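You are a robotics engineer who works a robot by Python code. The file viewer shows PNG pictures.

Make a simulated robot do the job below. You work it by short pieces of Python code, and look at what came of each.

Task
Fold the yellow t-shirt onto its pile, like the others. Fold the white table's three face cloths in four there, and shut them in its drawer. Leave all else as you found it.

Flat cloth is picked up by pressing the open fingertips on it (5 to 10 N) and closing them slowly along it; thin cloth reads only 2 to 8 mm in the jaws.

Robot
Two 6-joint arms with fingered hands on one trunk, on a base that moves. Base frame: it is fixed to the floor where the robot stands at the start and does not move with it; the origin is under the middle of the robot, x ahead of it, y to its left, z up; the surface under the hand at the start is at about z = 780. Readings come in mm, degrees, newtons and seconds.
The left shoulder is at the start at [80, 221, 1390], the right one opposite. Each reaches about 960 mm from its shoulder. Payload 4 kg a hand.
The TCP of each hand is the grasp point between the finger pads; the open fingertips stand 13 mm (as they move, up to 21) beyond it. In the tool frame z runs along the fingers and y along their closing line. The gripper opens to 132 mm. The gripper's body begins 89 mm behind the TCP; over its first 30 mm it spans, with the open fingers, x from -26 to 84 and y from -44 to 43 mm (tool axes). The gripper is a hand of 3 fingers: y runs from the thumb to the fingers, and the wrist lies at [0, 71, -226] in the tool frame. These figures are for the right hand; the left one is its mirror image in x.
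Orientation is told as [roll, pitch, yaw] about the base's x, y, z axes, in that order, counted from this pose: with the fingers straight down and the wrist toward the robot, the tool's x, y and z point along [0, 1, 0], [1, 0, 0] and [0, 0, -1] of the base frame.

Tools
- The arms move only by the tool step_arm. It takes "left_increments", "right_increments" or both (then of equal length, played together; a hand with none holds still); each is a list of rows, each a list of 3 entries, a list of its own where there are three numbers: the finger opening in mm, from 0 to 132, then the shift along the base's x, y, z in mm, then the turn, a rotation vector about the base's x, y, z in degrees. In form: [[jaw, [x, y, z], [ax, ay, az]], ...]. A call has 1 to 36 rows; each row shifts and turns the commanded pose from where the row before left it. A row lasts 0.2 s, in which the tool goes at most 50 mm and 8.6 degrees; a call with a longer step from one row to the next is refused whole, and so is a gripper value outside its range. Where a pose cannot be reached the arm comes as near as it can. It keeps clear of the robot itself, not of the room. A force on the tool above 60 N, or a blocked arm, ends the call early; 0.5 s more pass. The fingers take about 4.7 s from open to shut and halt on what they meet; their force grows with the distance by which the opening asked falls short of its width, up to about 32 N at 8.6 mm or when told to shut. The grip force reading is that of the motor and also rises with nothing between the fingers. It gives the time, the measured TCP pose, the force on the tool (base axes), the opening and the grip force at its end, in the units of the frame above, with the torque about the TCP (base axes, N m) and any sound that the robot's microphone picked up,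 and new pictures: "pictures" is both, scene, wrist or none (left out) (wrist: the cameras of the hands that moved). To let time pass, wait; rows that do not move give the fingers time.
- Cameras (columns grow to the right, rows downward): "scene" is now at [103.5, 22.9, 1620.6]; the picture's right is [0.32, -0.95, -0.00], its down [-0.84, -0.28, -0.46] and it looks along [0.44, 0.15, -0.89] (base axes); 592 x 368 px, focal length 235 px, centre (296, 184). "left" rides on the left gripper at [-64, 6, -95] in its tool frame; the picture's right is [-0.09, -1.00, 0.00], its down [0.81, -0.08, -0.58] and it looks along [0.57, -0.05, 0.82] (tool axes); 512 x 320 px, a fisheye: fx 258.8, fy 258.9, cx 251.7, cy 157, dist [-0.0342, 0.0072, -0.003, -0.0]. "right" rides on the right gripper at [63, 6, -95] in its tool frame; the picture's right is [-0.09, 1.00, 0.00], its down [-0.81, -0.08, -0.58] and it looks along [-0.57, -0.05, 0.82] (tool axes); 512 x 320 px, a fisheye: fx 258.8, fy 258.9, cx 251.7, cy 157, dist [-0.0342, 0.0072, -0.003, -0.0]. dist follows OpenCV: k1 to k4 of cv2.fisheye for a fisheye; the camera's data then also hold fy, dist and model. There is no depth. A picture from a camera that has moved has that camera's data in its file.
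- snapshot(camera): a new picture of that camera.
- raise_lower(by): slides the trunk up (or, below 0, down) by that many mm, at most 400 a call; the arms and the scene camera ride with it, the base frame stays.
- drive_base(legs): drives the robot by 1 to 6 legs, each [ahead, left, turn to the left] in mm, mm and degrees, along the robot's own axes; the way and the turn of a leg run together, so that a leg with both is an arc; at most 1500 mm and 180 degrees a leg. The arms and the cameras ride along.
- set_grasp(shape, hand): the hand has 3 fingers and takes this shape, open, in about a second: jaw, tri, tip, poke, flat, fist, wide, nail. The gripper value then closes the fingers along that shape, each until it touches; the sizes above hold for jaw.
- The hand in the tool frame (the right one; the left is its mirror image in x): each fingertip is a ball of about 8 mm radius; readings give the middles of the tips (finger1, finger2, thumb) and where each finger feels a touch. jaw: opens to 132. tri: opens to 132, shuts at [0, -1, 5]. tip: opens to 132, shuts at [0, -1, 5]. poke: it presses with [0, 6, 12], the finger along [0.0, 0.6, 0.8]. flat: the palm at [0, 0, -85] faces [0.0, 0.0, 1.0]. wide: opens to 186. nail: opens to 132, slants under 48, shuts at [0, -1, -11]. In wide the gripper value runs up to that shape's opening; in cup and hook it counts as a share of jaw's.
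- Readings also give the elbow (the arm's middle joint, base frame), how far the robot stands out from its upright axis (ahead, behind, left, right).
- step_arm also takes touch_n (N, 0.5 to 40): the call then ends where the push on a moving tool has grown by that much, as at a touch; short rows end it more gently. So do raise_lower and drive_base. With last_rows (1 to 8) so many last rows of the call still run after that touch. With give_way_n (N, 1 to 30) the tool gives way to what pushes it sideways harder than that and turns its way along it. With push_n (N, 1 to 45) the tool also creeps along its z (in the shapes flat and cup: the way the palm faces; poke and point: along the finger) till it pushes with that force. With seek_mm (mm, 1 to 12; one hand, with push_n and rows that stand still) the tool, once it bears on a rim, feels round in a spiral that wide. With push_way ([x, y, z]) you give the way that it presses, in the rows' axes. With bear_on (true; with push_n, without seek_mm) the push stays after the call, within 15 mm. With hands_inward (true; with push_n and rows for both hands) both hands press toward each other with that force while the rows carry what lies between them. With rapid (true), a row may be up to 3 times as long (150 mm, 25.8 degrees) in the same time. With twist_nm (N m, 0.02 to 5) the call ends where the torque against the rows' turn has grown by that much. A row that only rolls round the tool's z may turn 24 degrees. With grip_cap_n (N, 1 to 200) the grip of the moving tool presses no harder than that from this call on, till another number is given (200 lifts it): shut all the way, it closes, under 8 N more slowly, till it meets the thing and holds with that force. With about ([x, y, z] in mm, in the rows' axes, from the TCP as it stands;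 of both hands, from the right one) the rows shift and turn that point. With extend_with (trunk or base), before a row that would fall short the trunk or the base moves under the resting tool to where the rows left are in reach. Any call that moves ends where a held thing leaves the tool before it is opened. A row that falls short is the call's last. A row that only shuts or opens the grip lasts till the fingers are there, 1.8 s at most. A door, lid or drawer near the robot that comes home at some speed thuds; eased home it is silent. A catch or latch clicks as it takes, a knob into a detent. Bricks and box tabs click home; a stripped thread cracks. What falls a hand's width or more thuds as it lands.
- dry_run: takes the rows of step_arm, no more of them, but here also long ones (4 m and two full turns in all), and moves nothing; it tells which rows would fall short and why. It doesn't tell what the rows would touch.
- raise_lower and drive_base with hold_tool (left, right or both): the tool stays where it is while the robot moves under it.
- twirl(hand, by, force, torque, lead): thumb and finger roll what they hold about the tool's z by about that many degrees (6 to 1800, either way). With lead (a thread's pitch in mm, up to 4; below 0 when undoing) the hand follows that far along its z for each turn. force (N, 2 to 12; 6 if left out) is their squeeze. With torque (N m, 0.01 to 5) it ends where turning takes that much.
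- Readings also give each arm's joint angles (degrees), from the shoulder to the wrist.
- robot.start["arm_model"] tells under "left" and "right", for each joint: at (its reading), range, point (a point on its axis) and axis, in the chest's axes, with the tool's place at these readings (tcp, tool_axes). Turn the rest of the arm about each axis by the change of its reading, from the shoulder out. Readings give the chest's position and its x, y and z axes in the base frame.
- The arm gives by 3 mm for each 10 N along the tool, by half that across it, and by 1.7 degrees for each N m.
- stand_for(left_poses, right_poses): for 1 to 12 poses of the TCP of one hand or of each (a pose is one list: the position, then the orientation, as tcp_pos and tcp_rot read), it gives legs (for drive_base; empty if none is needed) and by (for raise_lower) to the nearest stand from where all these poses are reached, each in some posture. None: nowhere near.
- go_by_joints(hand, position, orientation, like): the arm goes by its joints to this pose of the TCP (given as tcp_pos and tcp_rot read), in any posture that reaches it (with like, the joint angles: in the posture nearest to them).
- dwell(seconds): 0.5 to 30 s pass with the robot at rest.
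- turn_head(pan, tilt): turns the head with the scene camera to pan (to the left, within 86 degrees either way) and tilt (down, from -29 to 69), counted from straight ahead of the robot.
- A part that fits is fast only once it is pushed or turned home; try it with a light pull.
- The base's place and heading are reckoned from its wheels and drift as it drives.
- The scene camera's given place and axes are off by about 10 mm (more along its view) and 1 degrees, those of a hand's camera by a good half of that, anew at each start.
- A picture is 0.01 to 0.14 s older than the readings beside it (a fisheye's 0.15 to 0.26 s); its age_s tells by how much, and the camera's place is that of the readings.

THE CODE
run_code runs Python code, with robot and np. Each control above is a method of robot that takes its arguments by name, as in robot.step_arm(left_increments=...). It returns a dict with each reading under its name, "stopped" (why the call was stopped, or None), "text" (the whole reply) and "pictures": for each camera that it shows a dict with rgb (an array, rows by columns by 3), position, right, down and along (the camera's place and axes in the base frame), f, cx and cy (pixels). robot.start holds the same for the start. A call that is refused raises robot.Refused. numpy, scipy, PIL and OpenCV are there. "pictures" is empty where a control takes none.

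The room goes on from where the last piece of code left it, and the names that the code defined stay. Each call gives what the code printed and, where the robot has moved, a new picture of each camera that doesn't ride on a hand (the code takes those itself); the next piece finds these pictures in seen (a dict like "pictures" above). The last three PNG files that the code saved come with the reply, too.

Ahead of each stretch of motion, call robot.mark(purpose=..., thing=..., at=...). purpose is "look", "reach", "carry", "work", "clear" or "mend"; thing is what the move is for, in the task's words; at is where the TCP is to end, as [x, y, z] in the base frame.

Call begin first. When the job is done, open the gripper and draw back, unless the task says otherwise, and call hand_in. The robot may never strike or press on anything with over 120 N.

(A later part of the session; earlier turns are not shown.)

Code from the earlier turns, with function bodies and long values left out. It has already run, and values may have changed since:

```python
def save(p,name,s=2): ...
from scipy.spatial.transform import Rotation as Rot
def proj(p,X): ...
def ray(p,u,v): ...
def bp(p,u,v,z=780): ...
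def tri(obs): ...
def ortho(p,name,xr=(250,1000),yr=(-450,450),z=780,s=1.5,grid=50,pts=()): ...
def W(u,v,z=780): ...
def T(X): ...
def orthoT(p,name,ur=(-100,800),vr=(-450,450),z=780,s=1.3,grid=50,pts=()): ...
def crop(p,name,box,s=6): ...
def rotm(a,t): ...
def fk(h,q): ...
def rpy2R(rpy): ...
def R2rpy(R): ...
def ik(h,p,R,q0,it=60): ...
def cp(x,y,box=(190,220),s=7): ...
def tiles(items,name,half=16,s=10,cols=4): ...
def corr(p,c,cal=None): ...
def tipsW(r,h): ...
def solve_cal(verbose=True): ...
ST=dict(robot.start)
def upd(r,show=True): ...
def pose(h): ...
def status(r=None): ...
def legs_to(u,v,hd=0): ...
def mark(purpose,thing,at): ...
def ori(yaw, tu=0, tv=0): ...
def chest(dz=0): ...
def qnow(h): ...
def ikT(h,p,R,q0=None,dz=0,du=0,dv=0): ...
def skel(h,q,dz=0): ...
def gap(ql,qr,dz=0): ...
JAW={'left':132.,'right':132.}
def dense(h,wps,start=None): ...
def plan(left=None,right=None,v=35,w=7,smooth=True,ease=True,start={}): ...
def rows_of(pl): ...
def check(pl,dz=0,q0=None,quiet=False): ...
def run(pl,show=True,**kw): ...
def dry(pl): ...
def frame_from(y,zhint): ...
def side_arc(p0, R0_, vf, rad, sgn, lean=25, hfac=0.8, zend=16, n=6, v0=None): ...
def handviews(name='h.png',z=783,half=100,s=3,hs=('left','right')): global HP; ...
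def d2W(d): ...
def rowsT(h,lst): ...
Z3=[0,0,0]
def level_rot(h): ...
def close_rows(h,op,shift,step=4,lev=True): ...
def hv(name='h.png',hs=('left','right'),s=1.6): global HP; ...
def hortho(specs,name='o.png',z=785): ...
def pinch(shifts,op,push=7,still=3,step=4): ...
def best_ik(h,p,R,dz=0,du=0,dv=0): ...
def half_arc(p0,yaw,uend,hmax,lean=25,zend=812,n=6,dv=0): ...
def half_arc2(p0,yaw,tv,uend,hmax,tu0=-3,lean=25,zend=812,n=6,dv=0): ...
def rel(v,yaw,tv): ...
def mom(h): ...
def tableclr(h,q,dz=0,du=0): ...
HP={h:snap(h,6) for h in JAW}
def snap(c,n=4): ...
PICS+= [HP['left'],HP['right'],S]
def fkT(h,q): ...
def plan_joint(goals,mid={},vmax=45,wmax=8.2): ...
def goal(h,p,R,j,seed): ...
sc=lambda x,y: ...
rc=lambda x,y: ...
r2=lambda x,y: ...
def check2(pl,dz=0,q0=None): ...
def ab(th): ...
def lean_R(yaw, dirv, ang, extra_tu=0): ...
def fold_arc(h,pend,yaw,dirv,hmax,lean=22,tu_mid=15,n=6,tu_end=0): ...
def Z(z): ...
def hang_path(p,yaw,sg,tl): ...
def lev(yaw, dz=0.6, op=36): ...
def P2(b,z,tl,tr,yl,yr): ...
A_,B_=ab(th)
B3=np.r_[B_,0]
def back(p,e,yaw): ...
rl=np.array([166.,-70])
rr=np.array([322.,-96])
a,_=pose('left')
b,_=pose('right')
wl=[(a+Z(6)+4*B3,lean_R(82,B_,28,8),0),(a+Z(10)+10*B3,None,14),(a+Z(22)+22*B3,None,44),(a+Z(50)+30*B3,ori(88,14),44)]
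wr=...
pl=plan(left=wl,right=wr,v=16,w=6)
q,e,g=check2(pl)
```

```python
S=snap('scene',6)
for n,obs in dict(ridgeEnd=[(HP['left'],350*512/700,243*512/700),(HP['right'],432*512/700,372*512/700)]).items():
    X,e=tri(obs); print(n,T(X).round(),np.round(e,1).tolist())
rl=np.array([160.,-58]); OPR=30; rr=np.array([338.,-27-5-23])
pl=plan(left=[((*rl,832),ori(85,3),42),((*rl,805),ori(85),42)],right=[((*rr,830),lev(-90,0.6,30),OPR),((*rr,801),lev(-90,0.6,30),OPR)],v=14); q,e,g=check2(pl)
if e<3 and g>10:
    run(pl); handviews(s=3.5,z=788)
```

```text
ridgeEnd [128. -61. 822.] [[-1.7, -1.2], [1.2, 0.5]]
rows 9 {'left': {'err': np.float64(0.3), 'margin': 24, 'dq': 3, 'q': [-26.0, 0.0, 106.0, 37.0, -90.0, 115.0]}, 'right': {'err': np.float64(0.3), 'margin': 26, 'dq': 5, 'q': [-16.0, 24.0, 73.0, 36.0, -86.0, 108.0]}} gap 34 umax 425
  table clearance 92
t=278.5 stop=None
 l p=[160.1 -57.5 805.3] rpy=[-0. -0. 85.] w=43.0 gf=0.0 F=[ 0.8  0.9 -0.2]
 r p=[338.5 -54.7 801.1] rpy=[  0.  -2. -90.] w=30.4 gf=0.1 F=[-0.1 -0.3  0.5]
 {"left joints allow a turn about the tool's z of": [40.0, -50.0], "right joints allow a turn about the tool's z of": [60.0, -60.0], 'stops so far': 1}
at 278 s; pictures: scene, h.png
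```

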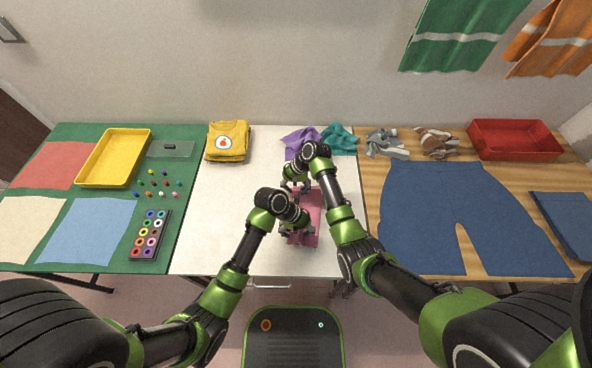

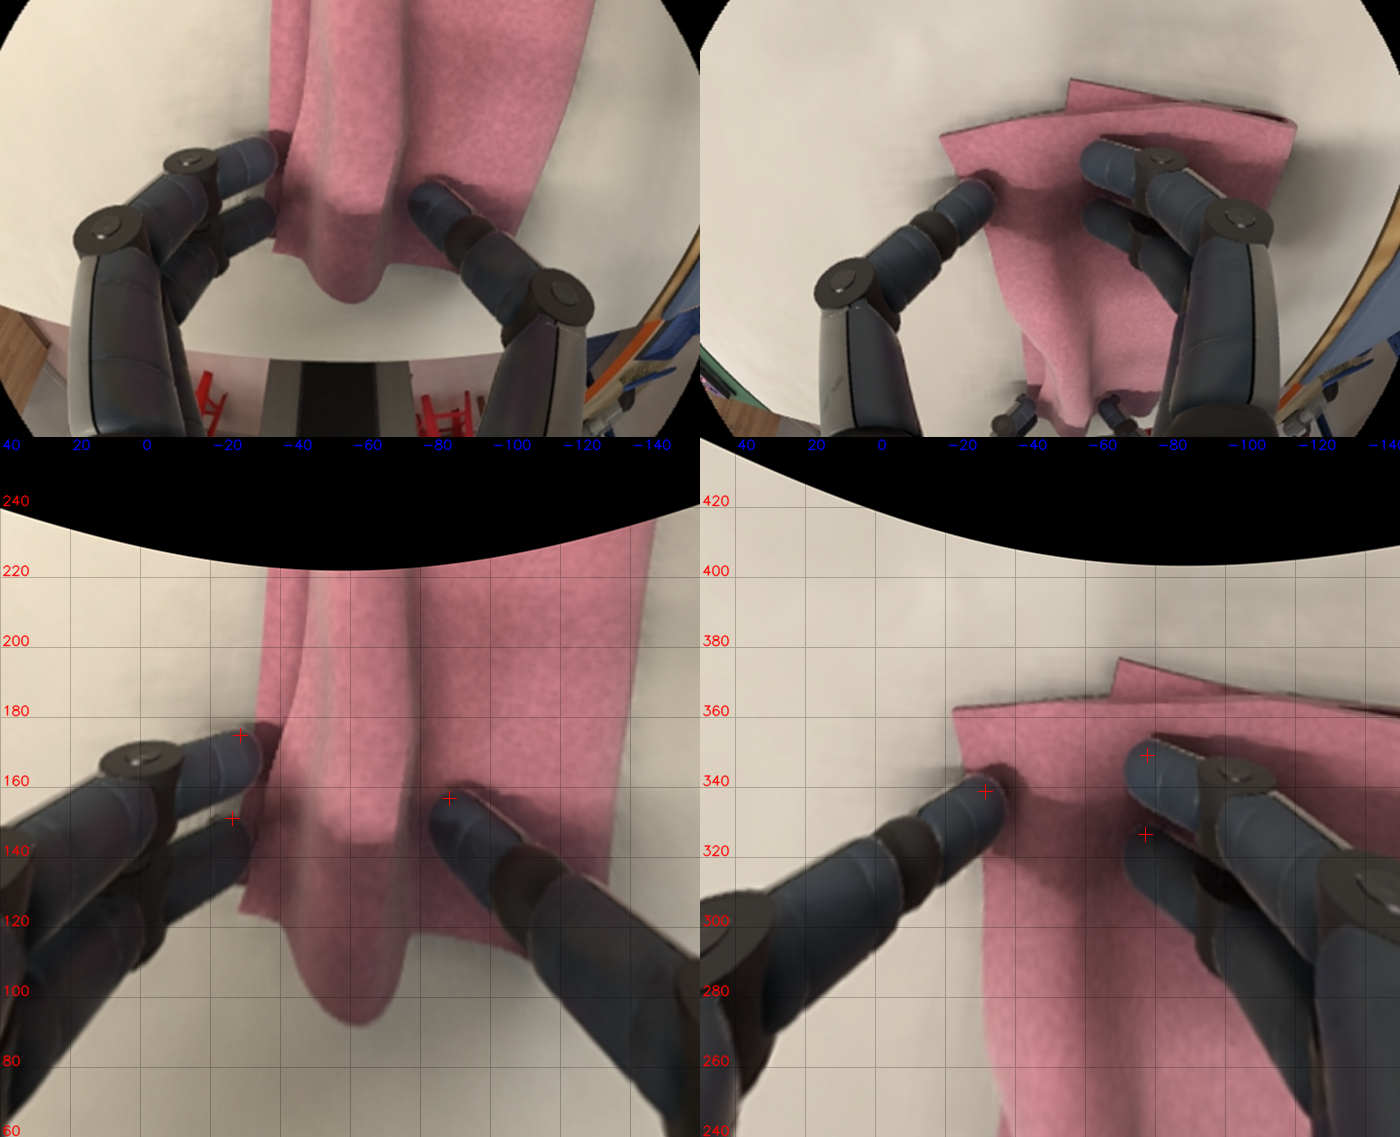

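```python
import inspect, time
status()
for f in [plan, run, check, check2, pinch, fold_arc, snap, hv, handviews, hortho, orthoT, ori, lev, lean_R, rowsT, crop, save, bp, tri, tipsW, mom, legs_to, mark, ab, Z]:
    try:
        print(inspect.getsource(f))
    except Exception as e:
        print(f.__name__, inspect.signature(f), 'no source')
```

```text
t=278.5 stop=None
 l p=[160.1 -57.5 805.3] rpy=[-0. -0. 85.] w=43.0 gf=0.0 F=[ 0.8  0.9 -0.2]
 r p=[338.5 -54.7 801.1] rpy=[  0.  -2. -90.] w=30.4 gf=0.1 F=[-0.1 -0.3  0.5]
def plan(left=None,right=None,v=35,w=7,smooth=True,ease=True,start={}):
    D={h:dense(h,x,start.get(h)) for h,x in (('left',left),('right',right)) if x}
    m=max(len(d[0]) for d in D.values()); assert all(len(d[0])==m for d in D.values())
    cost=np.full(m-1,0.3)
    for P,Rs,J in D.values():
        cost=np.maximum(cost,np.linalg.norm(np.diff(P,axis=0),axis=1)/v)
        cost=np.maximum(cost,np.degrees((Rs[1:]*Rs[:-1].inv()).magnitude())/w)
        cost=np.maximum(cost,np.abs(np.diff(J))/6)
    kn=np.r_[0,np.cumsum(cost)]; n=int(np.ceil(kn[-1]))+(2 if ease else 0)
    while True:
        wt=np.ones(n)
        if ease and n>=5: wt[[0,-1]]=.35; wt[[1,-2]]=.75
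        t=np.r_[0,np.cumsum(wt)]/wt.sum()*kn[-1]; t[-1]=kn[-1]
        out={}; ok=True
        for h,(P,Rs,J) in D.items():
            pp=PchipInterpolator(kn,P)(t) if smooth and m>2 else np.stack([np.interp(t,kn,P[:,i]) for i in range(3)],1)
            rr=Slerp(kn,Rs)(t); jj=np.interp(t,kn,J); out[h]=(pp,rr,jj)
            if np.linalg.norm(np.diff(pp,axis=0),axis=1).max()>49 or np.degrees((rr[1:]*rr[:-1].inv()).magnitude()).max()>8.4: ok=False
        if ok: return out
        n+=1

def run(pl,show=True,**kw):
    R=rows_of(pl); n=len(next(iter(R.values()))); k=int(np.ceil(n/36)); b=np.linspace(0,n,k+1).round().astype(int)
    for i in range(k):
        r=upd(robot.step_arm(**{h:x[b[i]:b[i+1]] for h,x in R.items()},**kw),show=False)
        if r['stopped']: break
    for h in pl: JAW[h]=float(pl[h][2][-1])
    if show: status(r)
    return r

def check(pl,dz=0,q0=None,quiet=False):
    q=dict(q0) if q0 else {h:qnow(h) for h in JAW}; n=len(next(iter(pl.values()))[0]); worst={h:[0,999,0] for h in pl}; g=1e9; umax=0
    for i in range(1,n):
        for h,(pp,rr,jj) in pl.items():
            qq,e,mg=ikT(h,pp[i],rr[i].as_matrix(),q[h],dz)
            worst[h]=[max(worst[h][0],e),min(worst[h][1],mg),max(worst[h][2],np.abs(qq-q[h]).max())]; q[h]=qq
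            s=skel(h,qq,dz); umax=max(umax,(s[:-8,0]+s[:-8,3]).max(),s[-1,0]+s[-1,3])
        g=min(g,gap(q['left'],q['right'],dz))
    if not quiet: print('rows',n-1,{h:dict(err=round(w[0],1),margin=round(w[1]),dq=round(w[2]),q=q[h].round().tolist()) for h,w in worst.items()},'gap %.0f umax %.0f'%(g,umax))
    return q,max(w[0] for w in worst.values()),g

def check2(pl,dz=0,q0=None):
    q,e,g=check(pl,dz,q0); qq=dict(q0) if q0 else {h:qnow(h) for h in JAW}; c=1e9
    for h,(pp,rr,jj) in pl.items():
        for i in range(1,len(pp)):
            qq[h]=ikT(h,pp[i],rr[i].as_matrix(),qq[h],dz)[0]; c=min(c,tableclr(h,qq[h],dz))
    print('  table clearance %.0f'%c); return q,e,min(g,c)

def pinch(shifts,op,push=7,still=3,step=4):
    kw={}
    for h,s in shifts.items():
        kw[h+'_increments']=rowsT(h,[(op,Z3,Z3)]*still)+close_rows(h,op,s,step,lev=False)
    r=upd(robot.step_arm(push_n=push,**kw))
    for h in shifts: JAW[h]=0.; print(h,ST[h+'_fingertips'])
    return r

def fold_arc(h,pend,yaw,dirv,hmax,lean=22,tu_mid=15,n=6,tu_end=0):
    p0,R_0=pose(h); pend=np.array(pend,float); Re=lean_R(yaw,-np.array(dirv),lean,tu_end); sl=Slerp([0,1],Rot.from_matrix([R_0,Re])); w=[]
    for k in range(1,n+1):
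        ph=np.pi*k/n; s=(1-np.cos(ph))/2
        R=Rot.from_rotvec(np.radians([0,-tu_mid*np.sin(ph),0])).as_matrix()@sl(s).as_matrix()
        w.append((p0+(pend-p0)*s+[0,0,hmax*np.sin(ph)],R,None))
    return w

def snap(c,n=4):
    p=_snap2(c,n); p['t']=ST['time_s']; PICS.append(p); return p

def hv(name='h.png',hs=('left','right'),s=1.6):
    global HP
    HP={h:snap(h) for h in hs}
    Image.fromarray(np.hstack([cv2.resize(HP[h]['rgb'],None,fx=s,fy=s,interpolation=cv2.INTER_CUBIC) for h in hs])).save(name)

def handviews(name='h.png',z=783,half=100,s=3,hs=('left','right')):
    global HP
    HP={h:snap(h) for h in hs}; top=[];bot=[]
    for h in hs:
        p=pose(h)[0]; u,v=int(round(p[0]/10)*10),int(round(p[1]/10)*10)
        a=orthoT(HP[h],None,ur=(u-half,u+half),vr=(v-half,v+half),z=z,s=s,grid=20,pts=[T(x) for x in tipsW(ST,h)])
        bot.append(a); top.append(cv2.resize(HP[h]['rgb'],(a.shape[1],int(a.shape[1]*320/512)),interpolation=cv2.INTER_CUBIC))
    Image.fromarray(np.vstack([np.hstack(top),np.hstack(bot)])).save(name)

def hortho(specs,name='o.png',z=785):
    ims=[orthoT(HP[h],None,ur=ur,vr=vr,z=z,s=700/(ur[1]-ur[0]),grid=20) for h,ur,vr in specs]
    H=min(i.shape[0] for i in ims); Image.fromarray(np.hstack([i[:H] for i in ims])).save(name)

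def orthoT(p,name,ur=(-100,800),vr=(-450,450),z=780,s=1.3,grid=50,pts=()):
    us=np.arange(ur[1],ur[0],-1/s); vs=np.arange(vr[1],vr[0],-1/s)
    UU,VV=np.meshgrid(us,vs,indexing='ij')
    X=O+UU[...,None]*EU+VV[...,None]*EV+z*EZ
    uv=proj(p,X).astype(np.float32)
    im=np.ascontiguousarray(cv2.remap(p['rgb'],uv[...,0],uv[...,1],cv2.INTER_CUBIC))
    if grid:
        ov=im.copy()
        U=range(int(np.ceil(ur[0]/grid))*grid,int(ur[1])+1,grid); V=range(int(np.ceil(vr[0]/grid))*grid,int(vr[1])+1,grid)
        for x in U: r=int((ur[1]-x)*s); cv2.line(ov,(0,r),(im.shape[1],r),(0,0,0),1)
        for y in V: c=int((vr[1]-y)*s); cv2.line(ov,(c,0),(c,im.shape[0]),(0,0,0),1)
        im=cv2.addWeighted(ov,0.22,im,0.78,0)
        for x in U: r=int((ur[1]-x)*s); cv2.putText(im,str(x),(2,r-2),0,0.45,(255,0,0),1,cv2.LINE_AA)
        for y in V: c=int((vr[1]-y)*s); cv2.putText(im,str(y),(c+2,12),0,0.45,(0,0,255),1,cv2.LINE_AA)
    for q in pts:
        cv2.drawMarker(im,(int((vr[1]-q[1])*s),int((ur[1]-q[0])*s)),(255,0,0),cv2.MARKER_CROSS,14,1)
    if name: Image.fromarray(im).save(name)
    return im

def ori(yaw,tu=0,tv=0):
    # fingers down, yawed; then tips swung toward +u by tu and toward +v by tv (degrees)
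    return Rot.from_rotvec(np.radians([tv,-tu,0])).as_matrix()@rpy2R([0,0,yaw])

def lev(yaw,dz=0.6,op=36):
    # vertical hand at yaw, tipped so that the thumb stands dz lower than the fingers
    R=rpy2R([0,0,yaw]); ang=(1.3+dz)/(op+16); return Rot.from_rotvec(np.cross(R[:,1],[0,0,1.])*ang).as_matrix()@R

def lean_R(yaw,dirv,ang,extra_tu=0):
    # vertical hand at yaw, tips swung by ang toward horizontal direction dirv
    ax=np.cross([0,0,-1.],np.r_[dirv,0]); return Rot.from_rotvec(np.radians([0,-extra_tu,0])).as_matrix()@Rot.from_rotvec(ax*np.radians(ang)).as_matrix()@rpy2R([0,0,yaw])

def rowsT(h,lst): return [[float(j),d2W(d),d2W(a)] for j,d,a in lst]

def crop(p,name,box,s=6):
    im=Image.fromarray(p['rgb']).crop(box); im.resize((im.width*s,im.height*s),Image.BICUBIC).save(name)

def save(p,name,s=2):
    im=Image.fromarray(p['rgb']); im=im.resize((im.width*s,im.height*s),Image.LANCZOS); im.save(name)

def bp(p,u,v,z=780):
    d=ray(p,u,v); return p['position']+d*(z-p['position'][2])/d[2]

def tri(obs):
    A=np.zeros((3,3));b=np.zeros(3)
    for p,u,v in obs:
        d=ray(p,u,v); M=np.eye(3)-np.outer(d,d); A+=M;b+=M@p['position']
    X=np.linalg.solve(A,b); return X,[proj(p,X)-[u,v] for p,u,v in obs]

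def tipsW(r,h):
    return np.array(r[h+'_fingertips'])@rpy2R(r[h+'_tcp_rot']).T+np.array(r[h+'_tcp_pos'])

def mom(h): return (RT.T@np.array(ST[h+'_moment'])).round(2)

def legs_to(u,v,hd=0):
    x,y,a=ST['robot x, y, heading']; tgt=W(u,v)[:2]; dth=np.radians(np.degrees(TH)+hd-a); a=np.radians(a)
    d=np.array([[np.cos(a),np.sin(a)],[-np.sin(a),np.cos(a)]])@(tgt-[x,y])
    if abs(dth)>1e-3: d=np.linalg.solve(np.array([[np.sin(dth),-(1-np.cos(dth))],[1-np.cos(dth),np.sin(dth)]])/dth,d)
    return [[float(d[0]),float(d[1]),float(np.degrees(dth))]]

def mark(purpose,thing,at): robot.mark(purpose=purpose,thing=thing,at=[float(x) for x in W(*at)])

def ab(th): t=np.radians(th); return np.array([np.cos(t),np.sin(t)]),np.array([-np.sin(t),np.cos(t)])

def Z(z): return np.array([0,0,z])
at 278 s; pictures: none, as the robot has not moved
```

```python
p=snap('scene'); save(p,'s.png',2)
orthoT(p,'o.png',ur=(0,740),vr=(-360,380),z=783,s=1.4,pts=[T(x) for h in ('left','right') for x in tipsW(ST,h)])
handviews('h.png',z=786)
for h in ('left','right'): print(h,[T(x).round(1) for x in tipsW(ST,h)])
```

```text
left [array([174.8, -28.6, 800.7]), array([151.1, -26.3, 799.8]), array([156.7, -88.5, 801.4])]
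right [array([349.1, -77.8, 797.2]), array([326.3, -77.2, 797. ]), array([338.8, -31.4, 796. ])]
at 278 s; pictures: s.png, o.png, h.png
```

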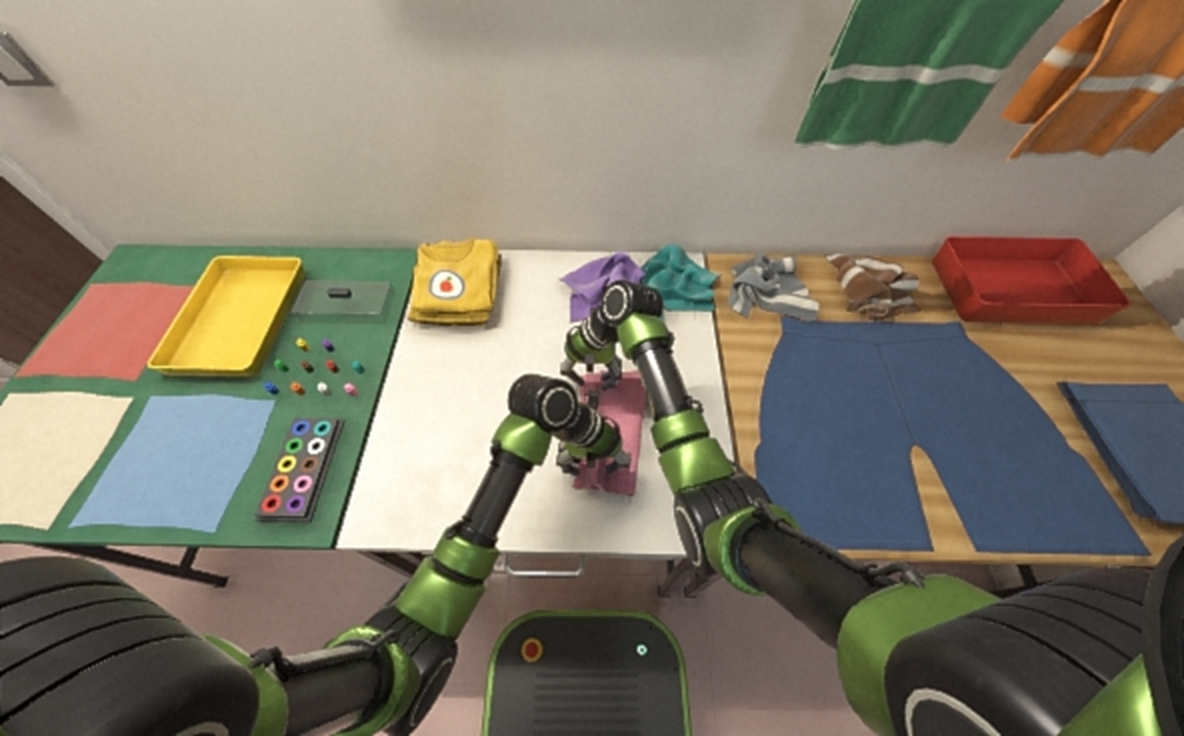

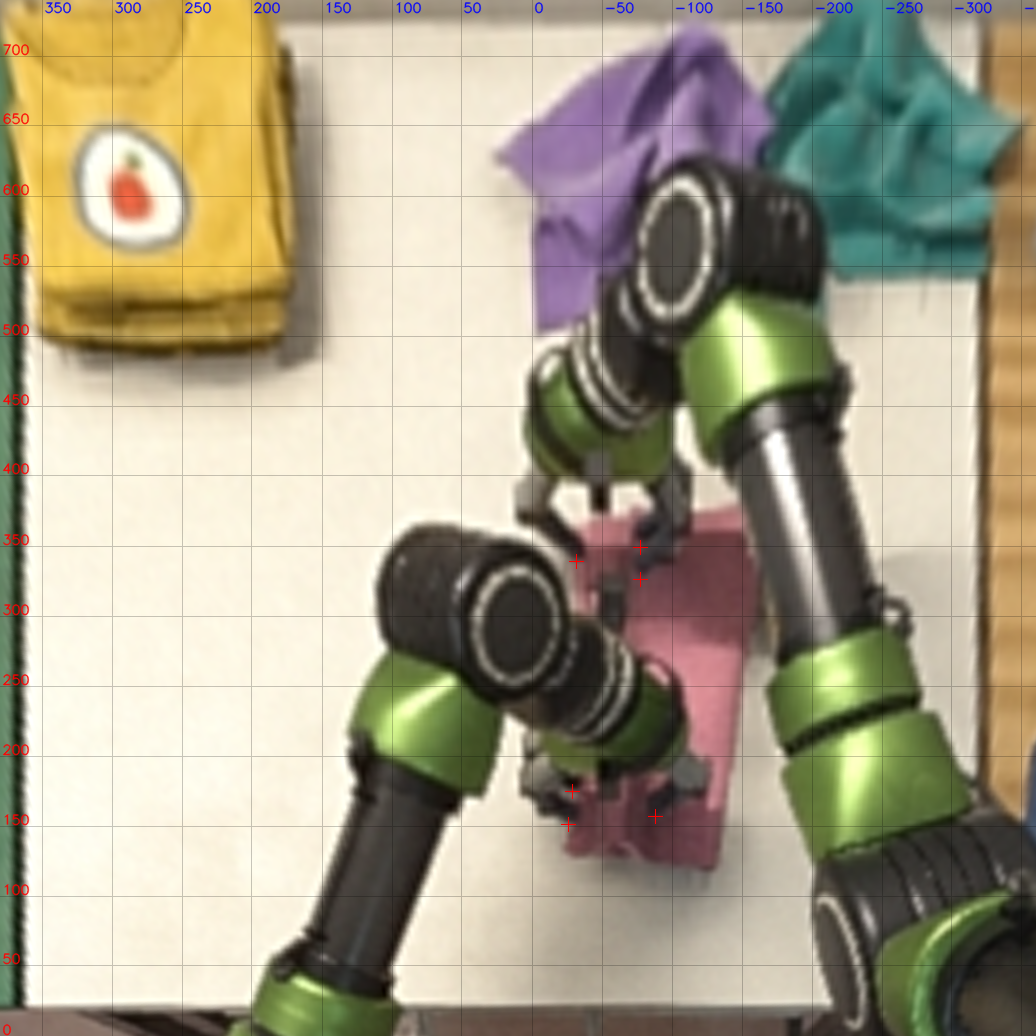

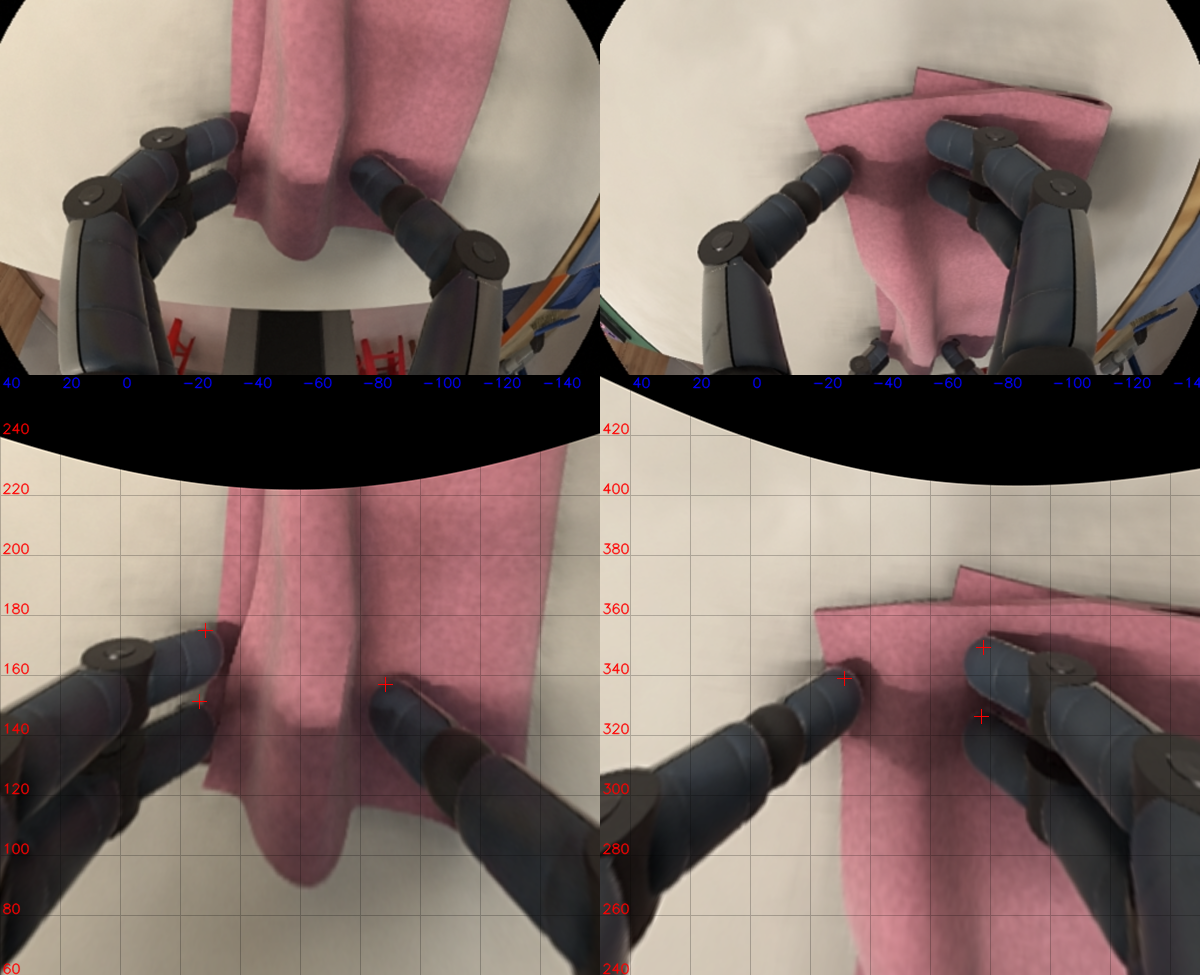

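```python
mark('mend','pink face cloth',(160,-57,805))
JAW['left']=43.;JAW['right']=30.
r=upd(robot.step_arm(left_increments=rowsT('left',[(j,Z3,Z3) for j in (37,31,25,19,13,7,0,0)]))); JAW['left']=0.
r=pinch({'right':(0,0)},30,push=6,still=4)
handviews('h.png',z=786)
```

```text
t=281.0 stop=None
 l p=[159.9 -57.3 805.4] rpy=[-0. -0. 85.] w=13.3 gf=32.0 F=[0.6 1.  0.3]
 r p=[338.2 -54.5 801.2] rpy=[  0.  -3. -90.] w=29.0 gf=0.1 F=[ 0.1 -0.3  0.4]
 {'left_mean force': [1.09, 0.61, 0.04], 'right_mean force': [0.11, -0.42, 0.65], "left joints allow a turn about the tool's z of": [40.0, -50.0], 'stops so far': 1}
t=285.0 stop=None
 l p=[159.8 -57.4 805.5] rpy=[-0. -0. 85.] w=12.9 gf=32.1 F=[1.2 1.1 0.3]
 r p=[338.6 -56.  796.6] rpy=[  0.  -3. -90.] w=10.1 gf=32.1 F=[-0.6 -0.8  5.6]
 {'left_mean force': [1.22, 0.56, 0.07], 'right_mean force': [-0.26, -0.13, 4.89], "right joints allow a turn about the tool's z of": [60.0, -60.0], 'stops so far': 1}
right [[11.5, 7.0, 1.9], [-12.2, 8.4, 2.8], [-0.5, -8.3, 1.1]]
at 285 s; pictures: scene, h.png
```

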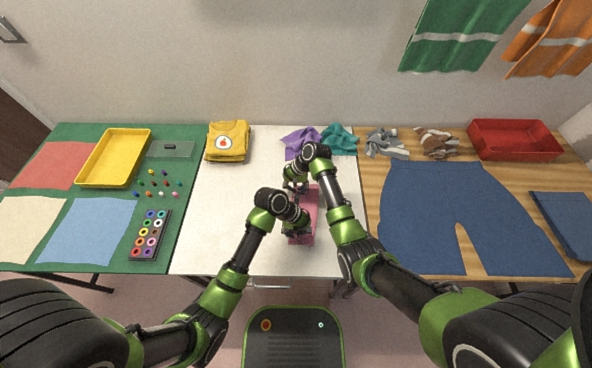

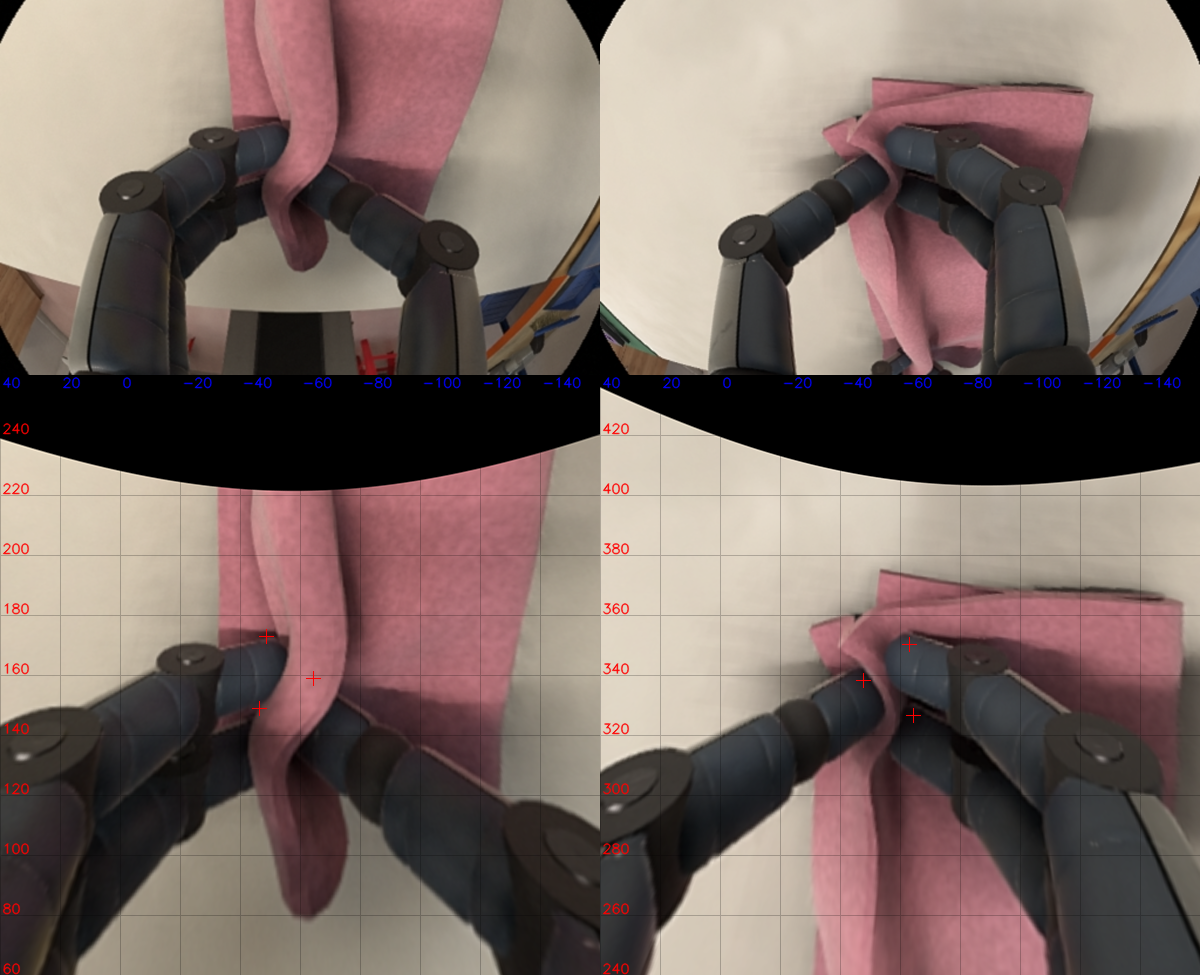

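```python
def mk(vend,th=-8,uL=150,zt=1002,tu=18):
    A_,B_=ab(th)
    pl0=pose('left')[0];pr0=pose('right')[0]
    eL=np.array([uL,vend]); eR=eL+A_*180+B_*20   # right grip is nearer to the edge
    def P(p2,z): return np.r_[p2,z]
    hL=eL-B_*190; hR=eR-B_*210
    L=[(P(pl0[:2]+[2,-8],880),ori(85,tu*.5),None),(P((pl0[:2]+hL)/2+[10,-8],zt-30),ori(87,tu),None),(P(hL+[10,0],zt-22),ori(90+th,tu),None),(P(hL+B_*80+[5,0],zt-70),ori(90+th,tu*.8),None),(P(eL-B_*40,850),ori(90+th,tu*.3),None),(P(eL,815),ori(90+th,0),None)]
    R=[(P(pr0[:2]+[2,-8],880),ori(-90,tu*.2),None),(P((pr0[:2]+hR)/2+[10,-8],zt-10),ori(-92,tu*.5),None),(P(hR+[10,0],zt),ori(-90+th,tu*.5),None),(P(hR+B_*90+[5,0],zt-55),ori(-90+th,tu*.4),None),(P(eR-B_*42,852),ori(-90+th,tu*.2),None),(P(eR,812),ori(-90+th,0),None)]
    return plan(left=L,right=R,v=30)
for vend in (150,190,230):
    for th in (-8,-14):
        print(vend,th); pl=mk(vend,th); check2(pl)
```

```text
150 -8
rows 19 {'left': {'err': np.float64(0.2), 'margin': 1, 'dq': 5, 'q': [8.0, -5.0, 113.0, 42.0, -114.0, 89.0]}, 'right': {'err': np.float64(0.1), 'margin': 12, 'dq': 9, 'q': [-34.0, 38.0, 52.0, 32.0, -64.0, 126.0]}} gap 27 umax 425
  table clearance 98
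150 -14
rows 20 {'left': {'err': np.float64(13.0), 'margin': 0, 'dq': 6, 'q': [7.0, -4.0, 112.0, 42.0, -115.0, 85.0]}, 'right': {'err': np.float64(0.2), 'margin': 11, 'dq': 8, 'q': [-33.0, 34.0, 59.0, 29.0, -64.0, 132.0]}} gap 31 umax 425
  table clearance 98
190 -8
rows 20 {'left': {'err': np.float64(16.1), 'margin': 0, 'dq': 5, 'q': [14.0, -4.0, 112.0, 42.0, -115.0, 84.0]}, 'right': {'err': np.float64(0.1), 'margin': 13, 'dq': 10, 'q': [-37.0, 44.0, 40.0, 32.0, -58.0, 125.0]}} gap 30 umax 425
  table clearance 98
190 -14
rows 20 {'left': {'err': np.float64(34.9), 'margin': 0, 'dq': 6, 'q': [14.0, -3.0, 111.0, 42.0, -115.0, 80.0]}, 'right': {'err': np.float64(0.1), 'margin': 12, 'dq': 9, 'q': [-36.0, 39.0, 49.0, 28.0, -59.0, 133.0]}} gap 31 umax 425
  table clearance 98
230 -8
rows 21 {'left': {'err': np.float64(37.0), 'margin': 0, 'dq': 6, 'q': [20.0, -2.0, 110.0, 41.0, -115.0, 79.0]}, 'right': {'err': np.float64(0.9), 'margin': 10, 'dq': 18, 'q': [-40.0, 58.0, 12.0, 37.0, -45.0, 118.0]}} gap 31 umax 425
  table clearance 98
230 -14
rows 21 {'left': {'err': np.float64(56.0), 'margin': 0, 'dq': 6, 'q': [20.0, -1.0, 109.0, 41.0, -115.0, 74.0]}, 'right': {'err': np.float64(0.1), 'margin': 13, 'dq': 11, 'q': [-39.0, 47.0, 36.0, 29.0, -52.0, 133.0]}} gap 28 umax 425
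  table clearance 98
at 285 s; pictures: none, as the robot has not moved
```

```python
th=-6;A_,B_=ab(th)
pl0=pose('left')[0];pr0=pose('right')[0]
def P(p2,z): return np.r_[p2,z]
eL=np.array([178,165.]); eR=eL+A_*180+B_*20
hL=eL-B_*195; hR=eR-B_*215
L=[(P(pl0[:2]+[3,-8],880),ori(85,9),None),(P(hL+[0,-10],950),ori(85,16),None),(P(hL,980),ori(90+th,18),None)]
R=[(P(pr0[:2]+[3,-8],880),ori(-90,3),None),(P(hR+[0,-10],965),ori(-93,8),None),(P(hR,1002),ori(-90+th,9),None)]
pl=plan(left=L,right=R,v=32); q,e,g=check2(pl)
if e<3 and g>10:
    mark('mend','pink face cloth',P(hL,980)); run(pl)
    p=snap('scene'); crop(p,'s.png',(220,110,400,280),5); hv()
```

```text
rows 9 {'left': {'err': np.float64(0.1), 'margin': 11, 'dq': 5, 'q': [-26.0, -0.0, 136.0, 31.0, -104.0, 120.0]}, 'right': {'err': np.float64(0.1), 'margin': 14, 'dq': 5, 'q': [-17.0, 27.0, 103.0, 34.0, -101.0, 127.0]}} gap 33 umax 425
  table clearance 98
t=287.5 stop=None
 l p=[158.1 -28.6 979.4] rpy=[-18.  -2.  84.] w=12.9 gf=32.1 F=[ 0.7  0.7 -0.2]
 r p=[ 336.4  -46.7 1000.3] rpy=[  9.   1. -96.] w=10.1 gf=31.9 F=[ 0.  0. -1.]
 {"left joints allow a turn about the tool's z of": [10.0, -50.0], "right joints allow a turn about the tool's z of": [50.0, -20.0], 'stops so far': 1}
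at 290 s; pictures: scene, s.png, h.png
```

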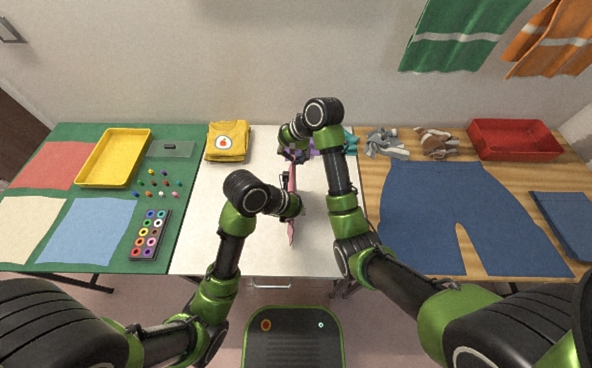

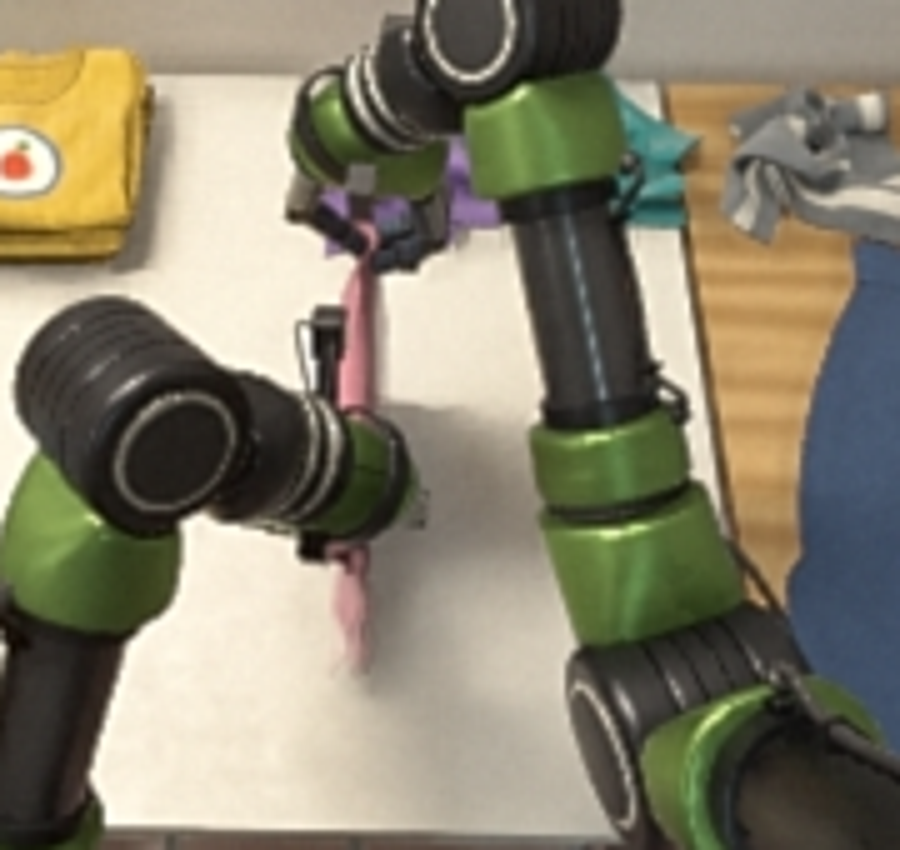

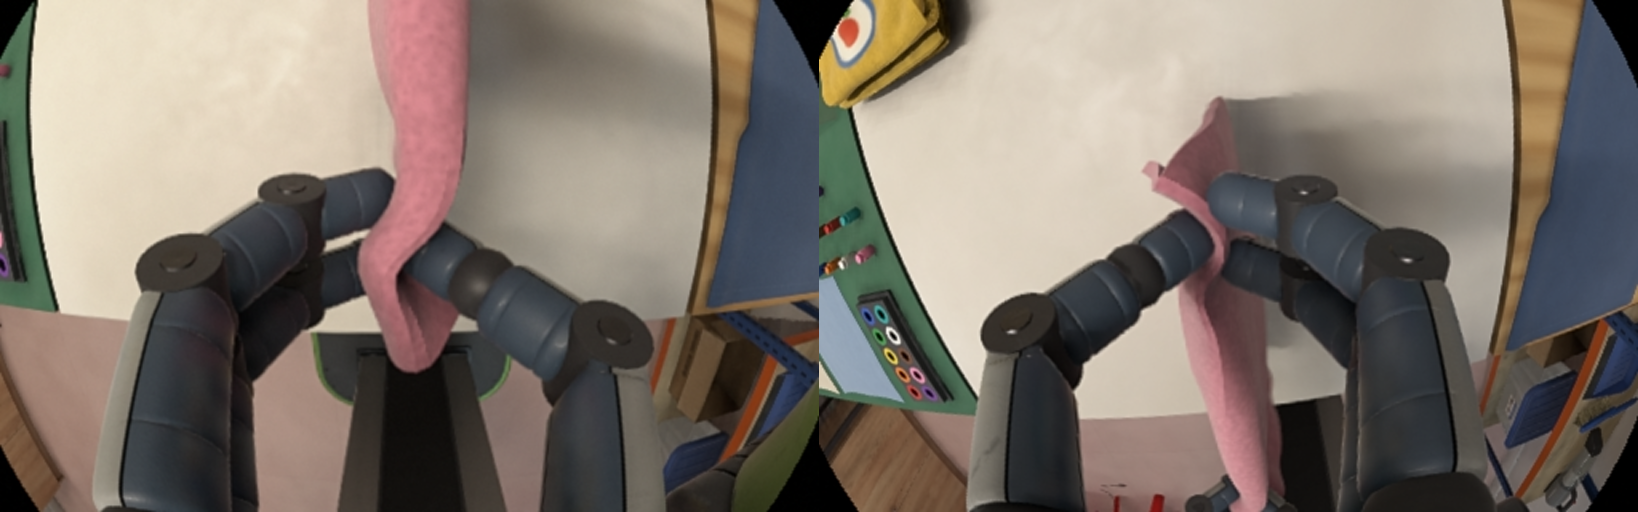

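```python
L=[(P(hL+B_*55+[2,0],965),ori(90+th,17),None),(P(hL+B_*125+[2,0],915),ori(90+th,14),None),(P(eL-B_*22,855),ori(90+th,9),None),(P(eL,812),ori(90+th,5),None)]
R=[(P(hR+B_*60+[2,0],987),ori(-90+th,8),None),(P(hR+B_*138+[2,0],928),ori(-90+th,6),None),(P(eR-B_*24,857),ori(-90+th,3),None),(P(eR,808),ori(-90+th,0),None)]
pl=plan(left=L,right=R,v=30); q,e,g=check2(pl)
if e<3 and g>10:
    mark('mend','pink face cloth',P(eL,812)); run(pl)
    p=snap('scene'); orthoT(p,'o.png',ur=(0,560),vr=(-200,360),z=783,s=1.7,pts=[T(x) for h in ('left','right') for x in tipsW(ST,h)]); handviews('h.png',z=785,half=130,s=2.6)
```

```text
rows 13 {'left': {'err': np.float64(0.2), 'margin': 5, 'dq': 5, 'q': [10.0, -4.0, 111.0, 42.0, -110.0, 85.0]}, 'right': {'err': np.float64(0.2), 'margin': 15, 'dq': 10, 'q': [-34.0, 49.0, 30.0, 36.0, -56.0, 117.0]}} gap 46 umax 445
  table clearance 99
t=293.8 stop=None
 l p=[177.8 164.1 812.4] rpy=[-5. -0. 84.] w=12.6 gf=32.1 F=[1.2 0.7 0.1]
 r p=[359.4 165.1 806.8] rpy=[  0.  -0. -96.] w=10.1 gf=31.7 F=[-0.2 -0.1 -0.6]
 {"left joints allow a turn about the tool's z of": [0.0, -90.0], "right joints allow a turn about the tool's z of": [40.0, -10.0], 'stops so far': 1}
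at 294 s; pictures: scene, o.png, h.png
```

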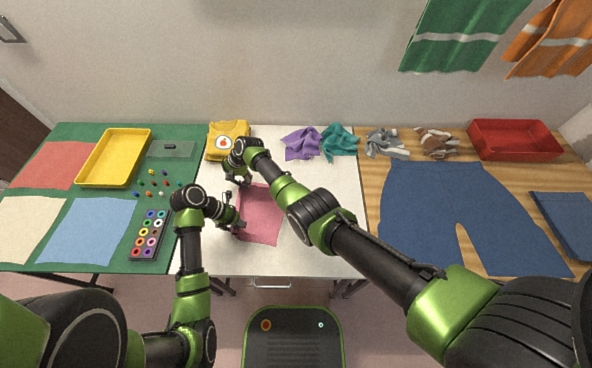

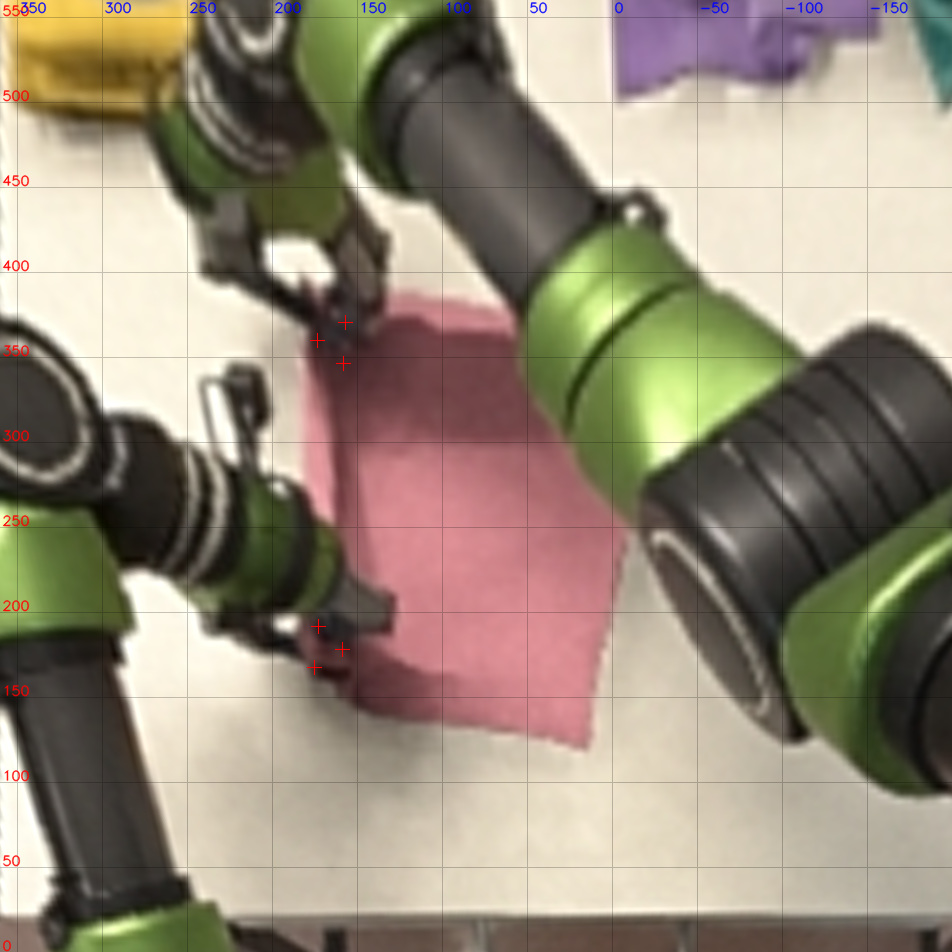

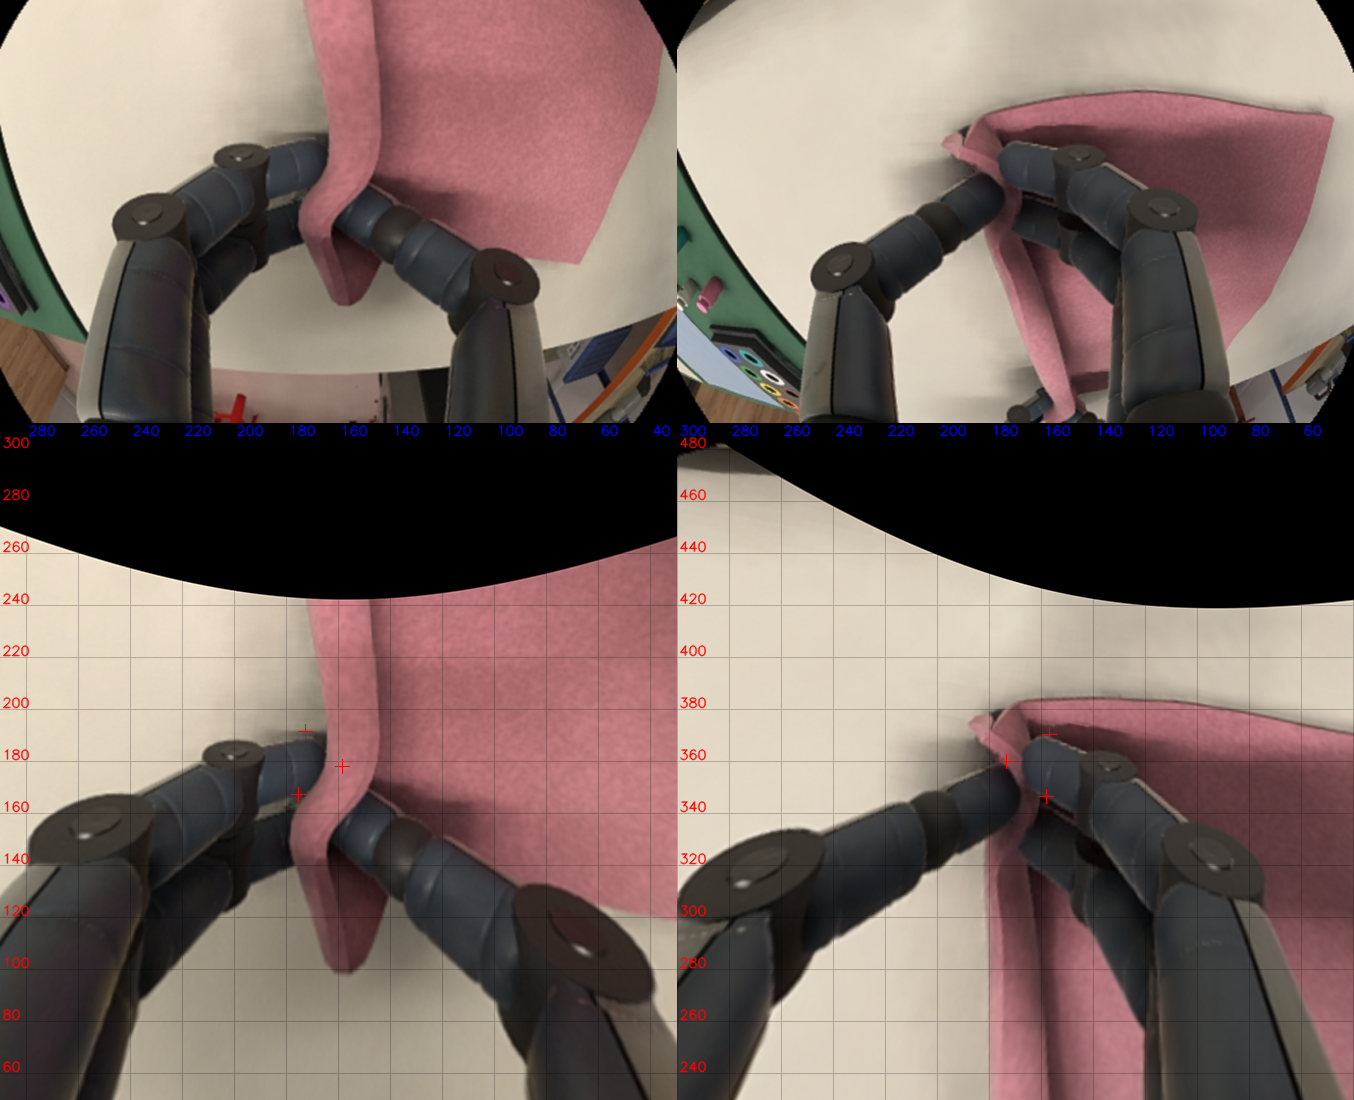

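```python
for yaw in (80,85,90,95):
    for tu in (0,3):
        R=Rot.from_rotvec(np.radians([0,-tu,0])).as_matrix()@lev(yaw)
        q,e,mg=ikT('left',np.array([188,218,797.]),R,qnow('left'),0); print(yaw,tu,q.round(),round(e,1),round(mg))
p=PICS[-3] if False else snap('scene')
orthoT(HP['right'],'o.png',ur=(100,440),vr=(-100,240),z=785,s=2.5,grid=20)
orthoT(HP['left'],'o2.png',ur=(60,300),vr=(-60,240),z=785,s=2.5,grid=20)
```

```text
80 0 [  15.    2.  103.   38. -115.   78.] 12.2 0
80 3 [  16.    0.  105.   38. -115.   76.] 2.4 0
85 0 [  15.    1.  103.   39. -115.   82.] 0.0 0
85 3 [  16.   -1.  105.   39. -113.   80.] 0.0 2
90 0 [  16.    0.  104.   39. -112.   86.] 0.0 3
90 3 [  16.   -1.  106.   39. -110.   84.] 0.0 5
95 0 [  16.   -0.  105.   39. -109.   90.] 0.0 6
95 3 [  16.   -2.  107.   40. -107.   88.] 0.0 8
at 294 s; pictures: o.png, o2.png
```

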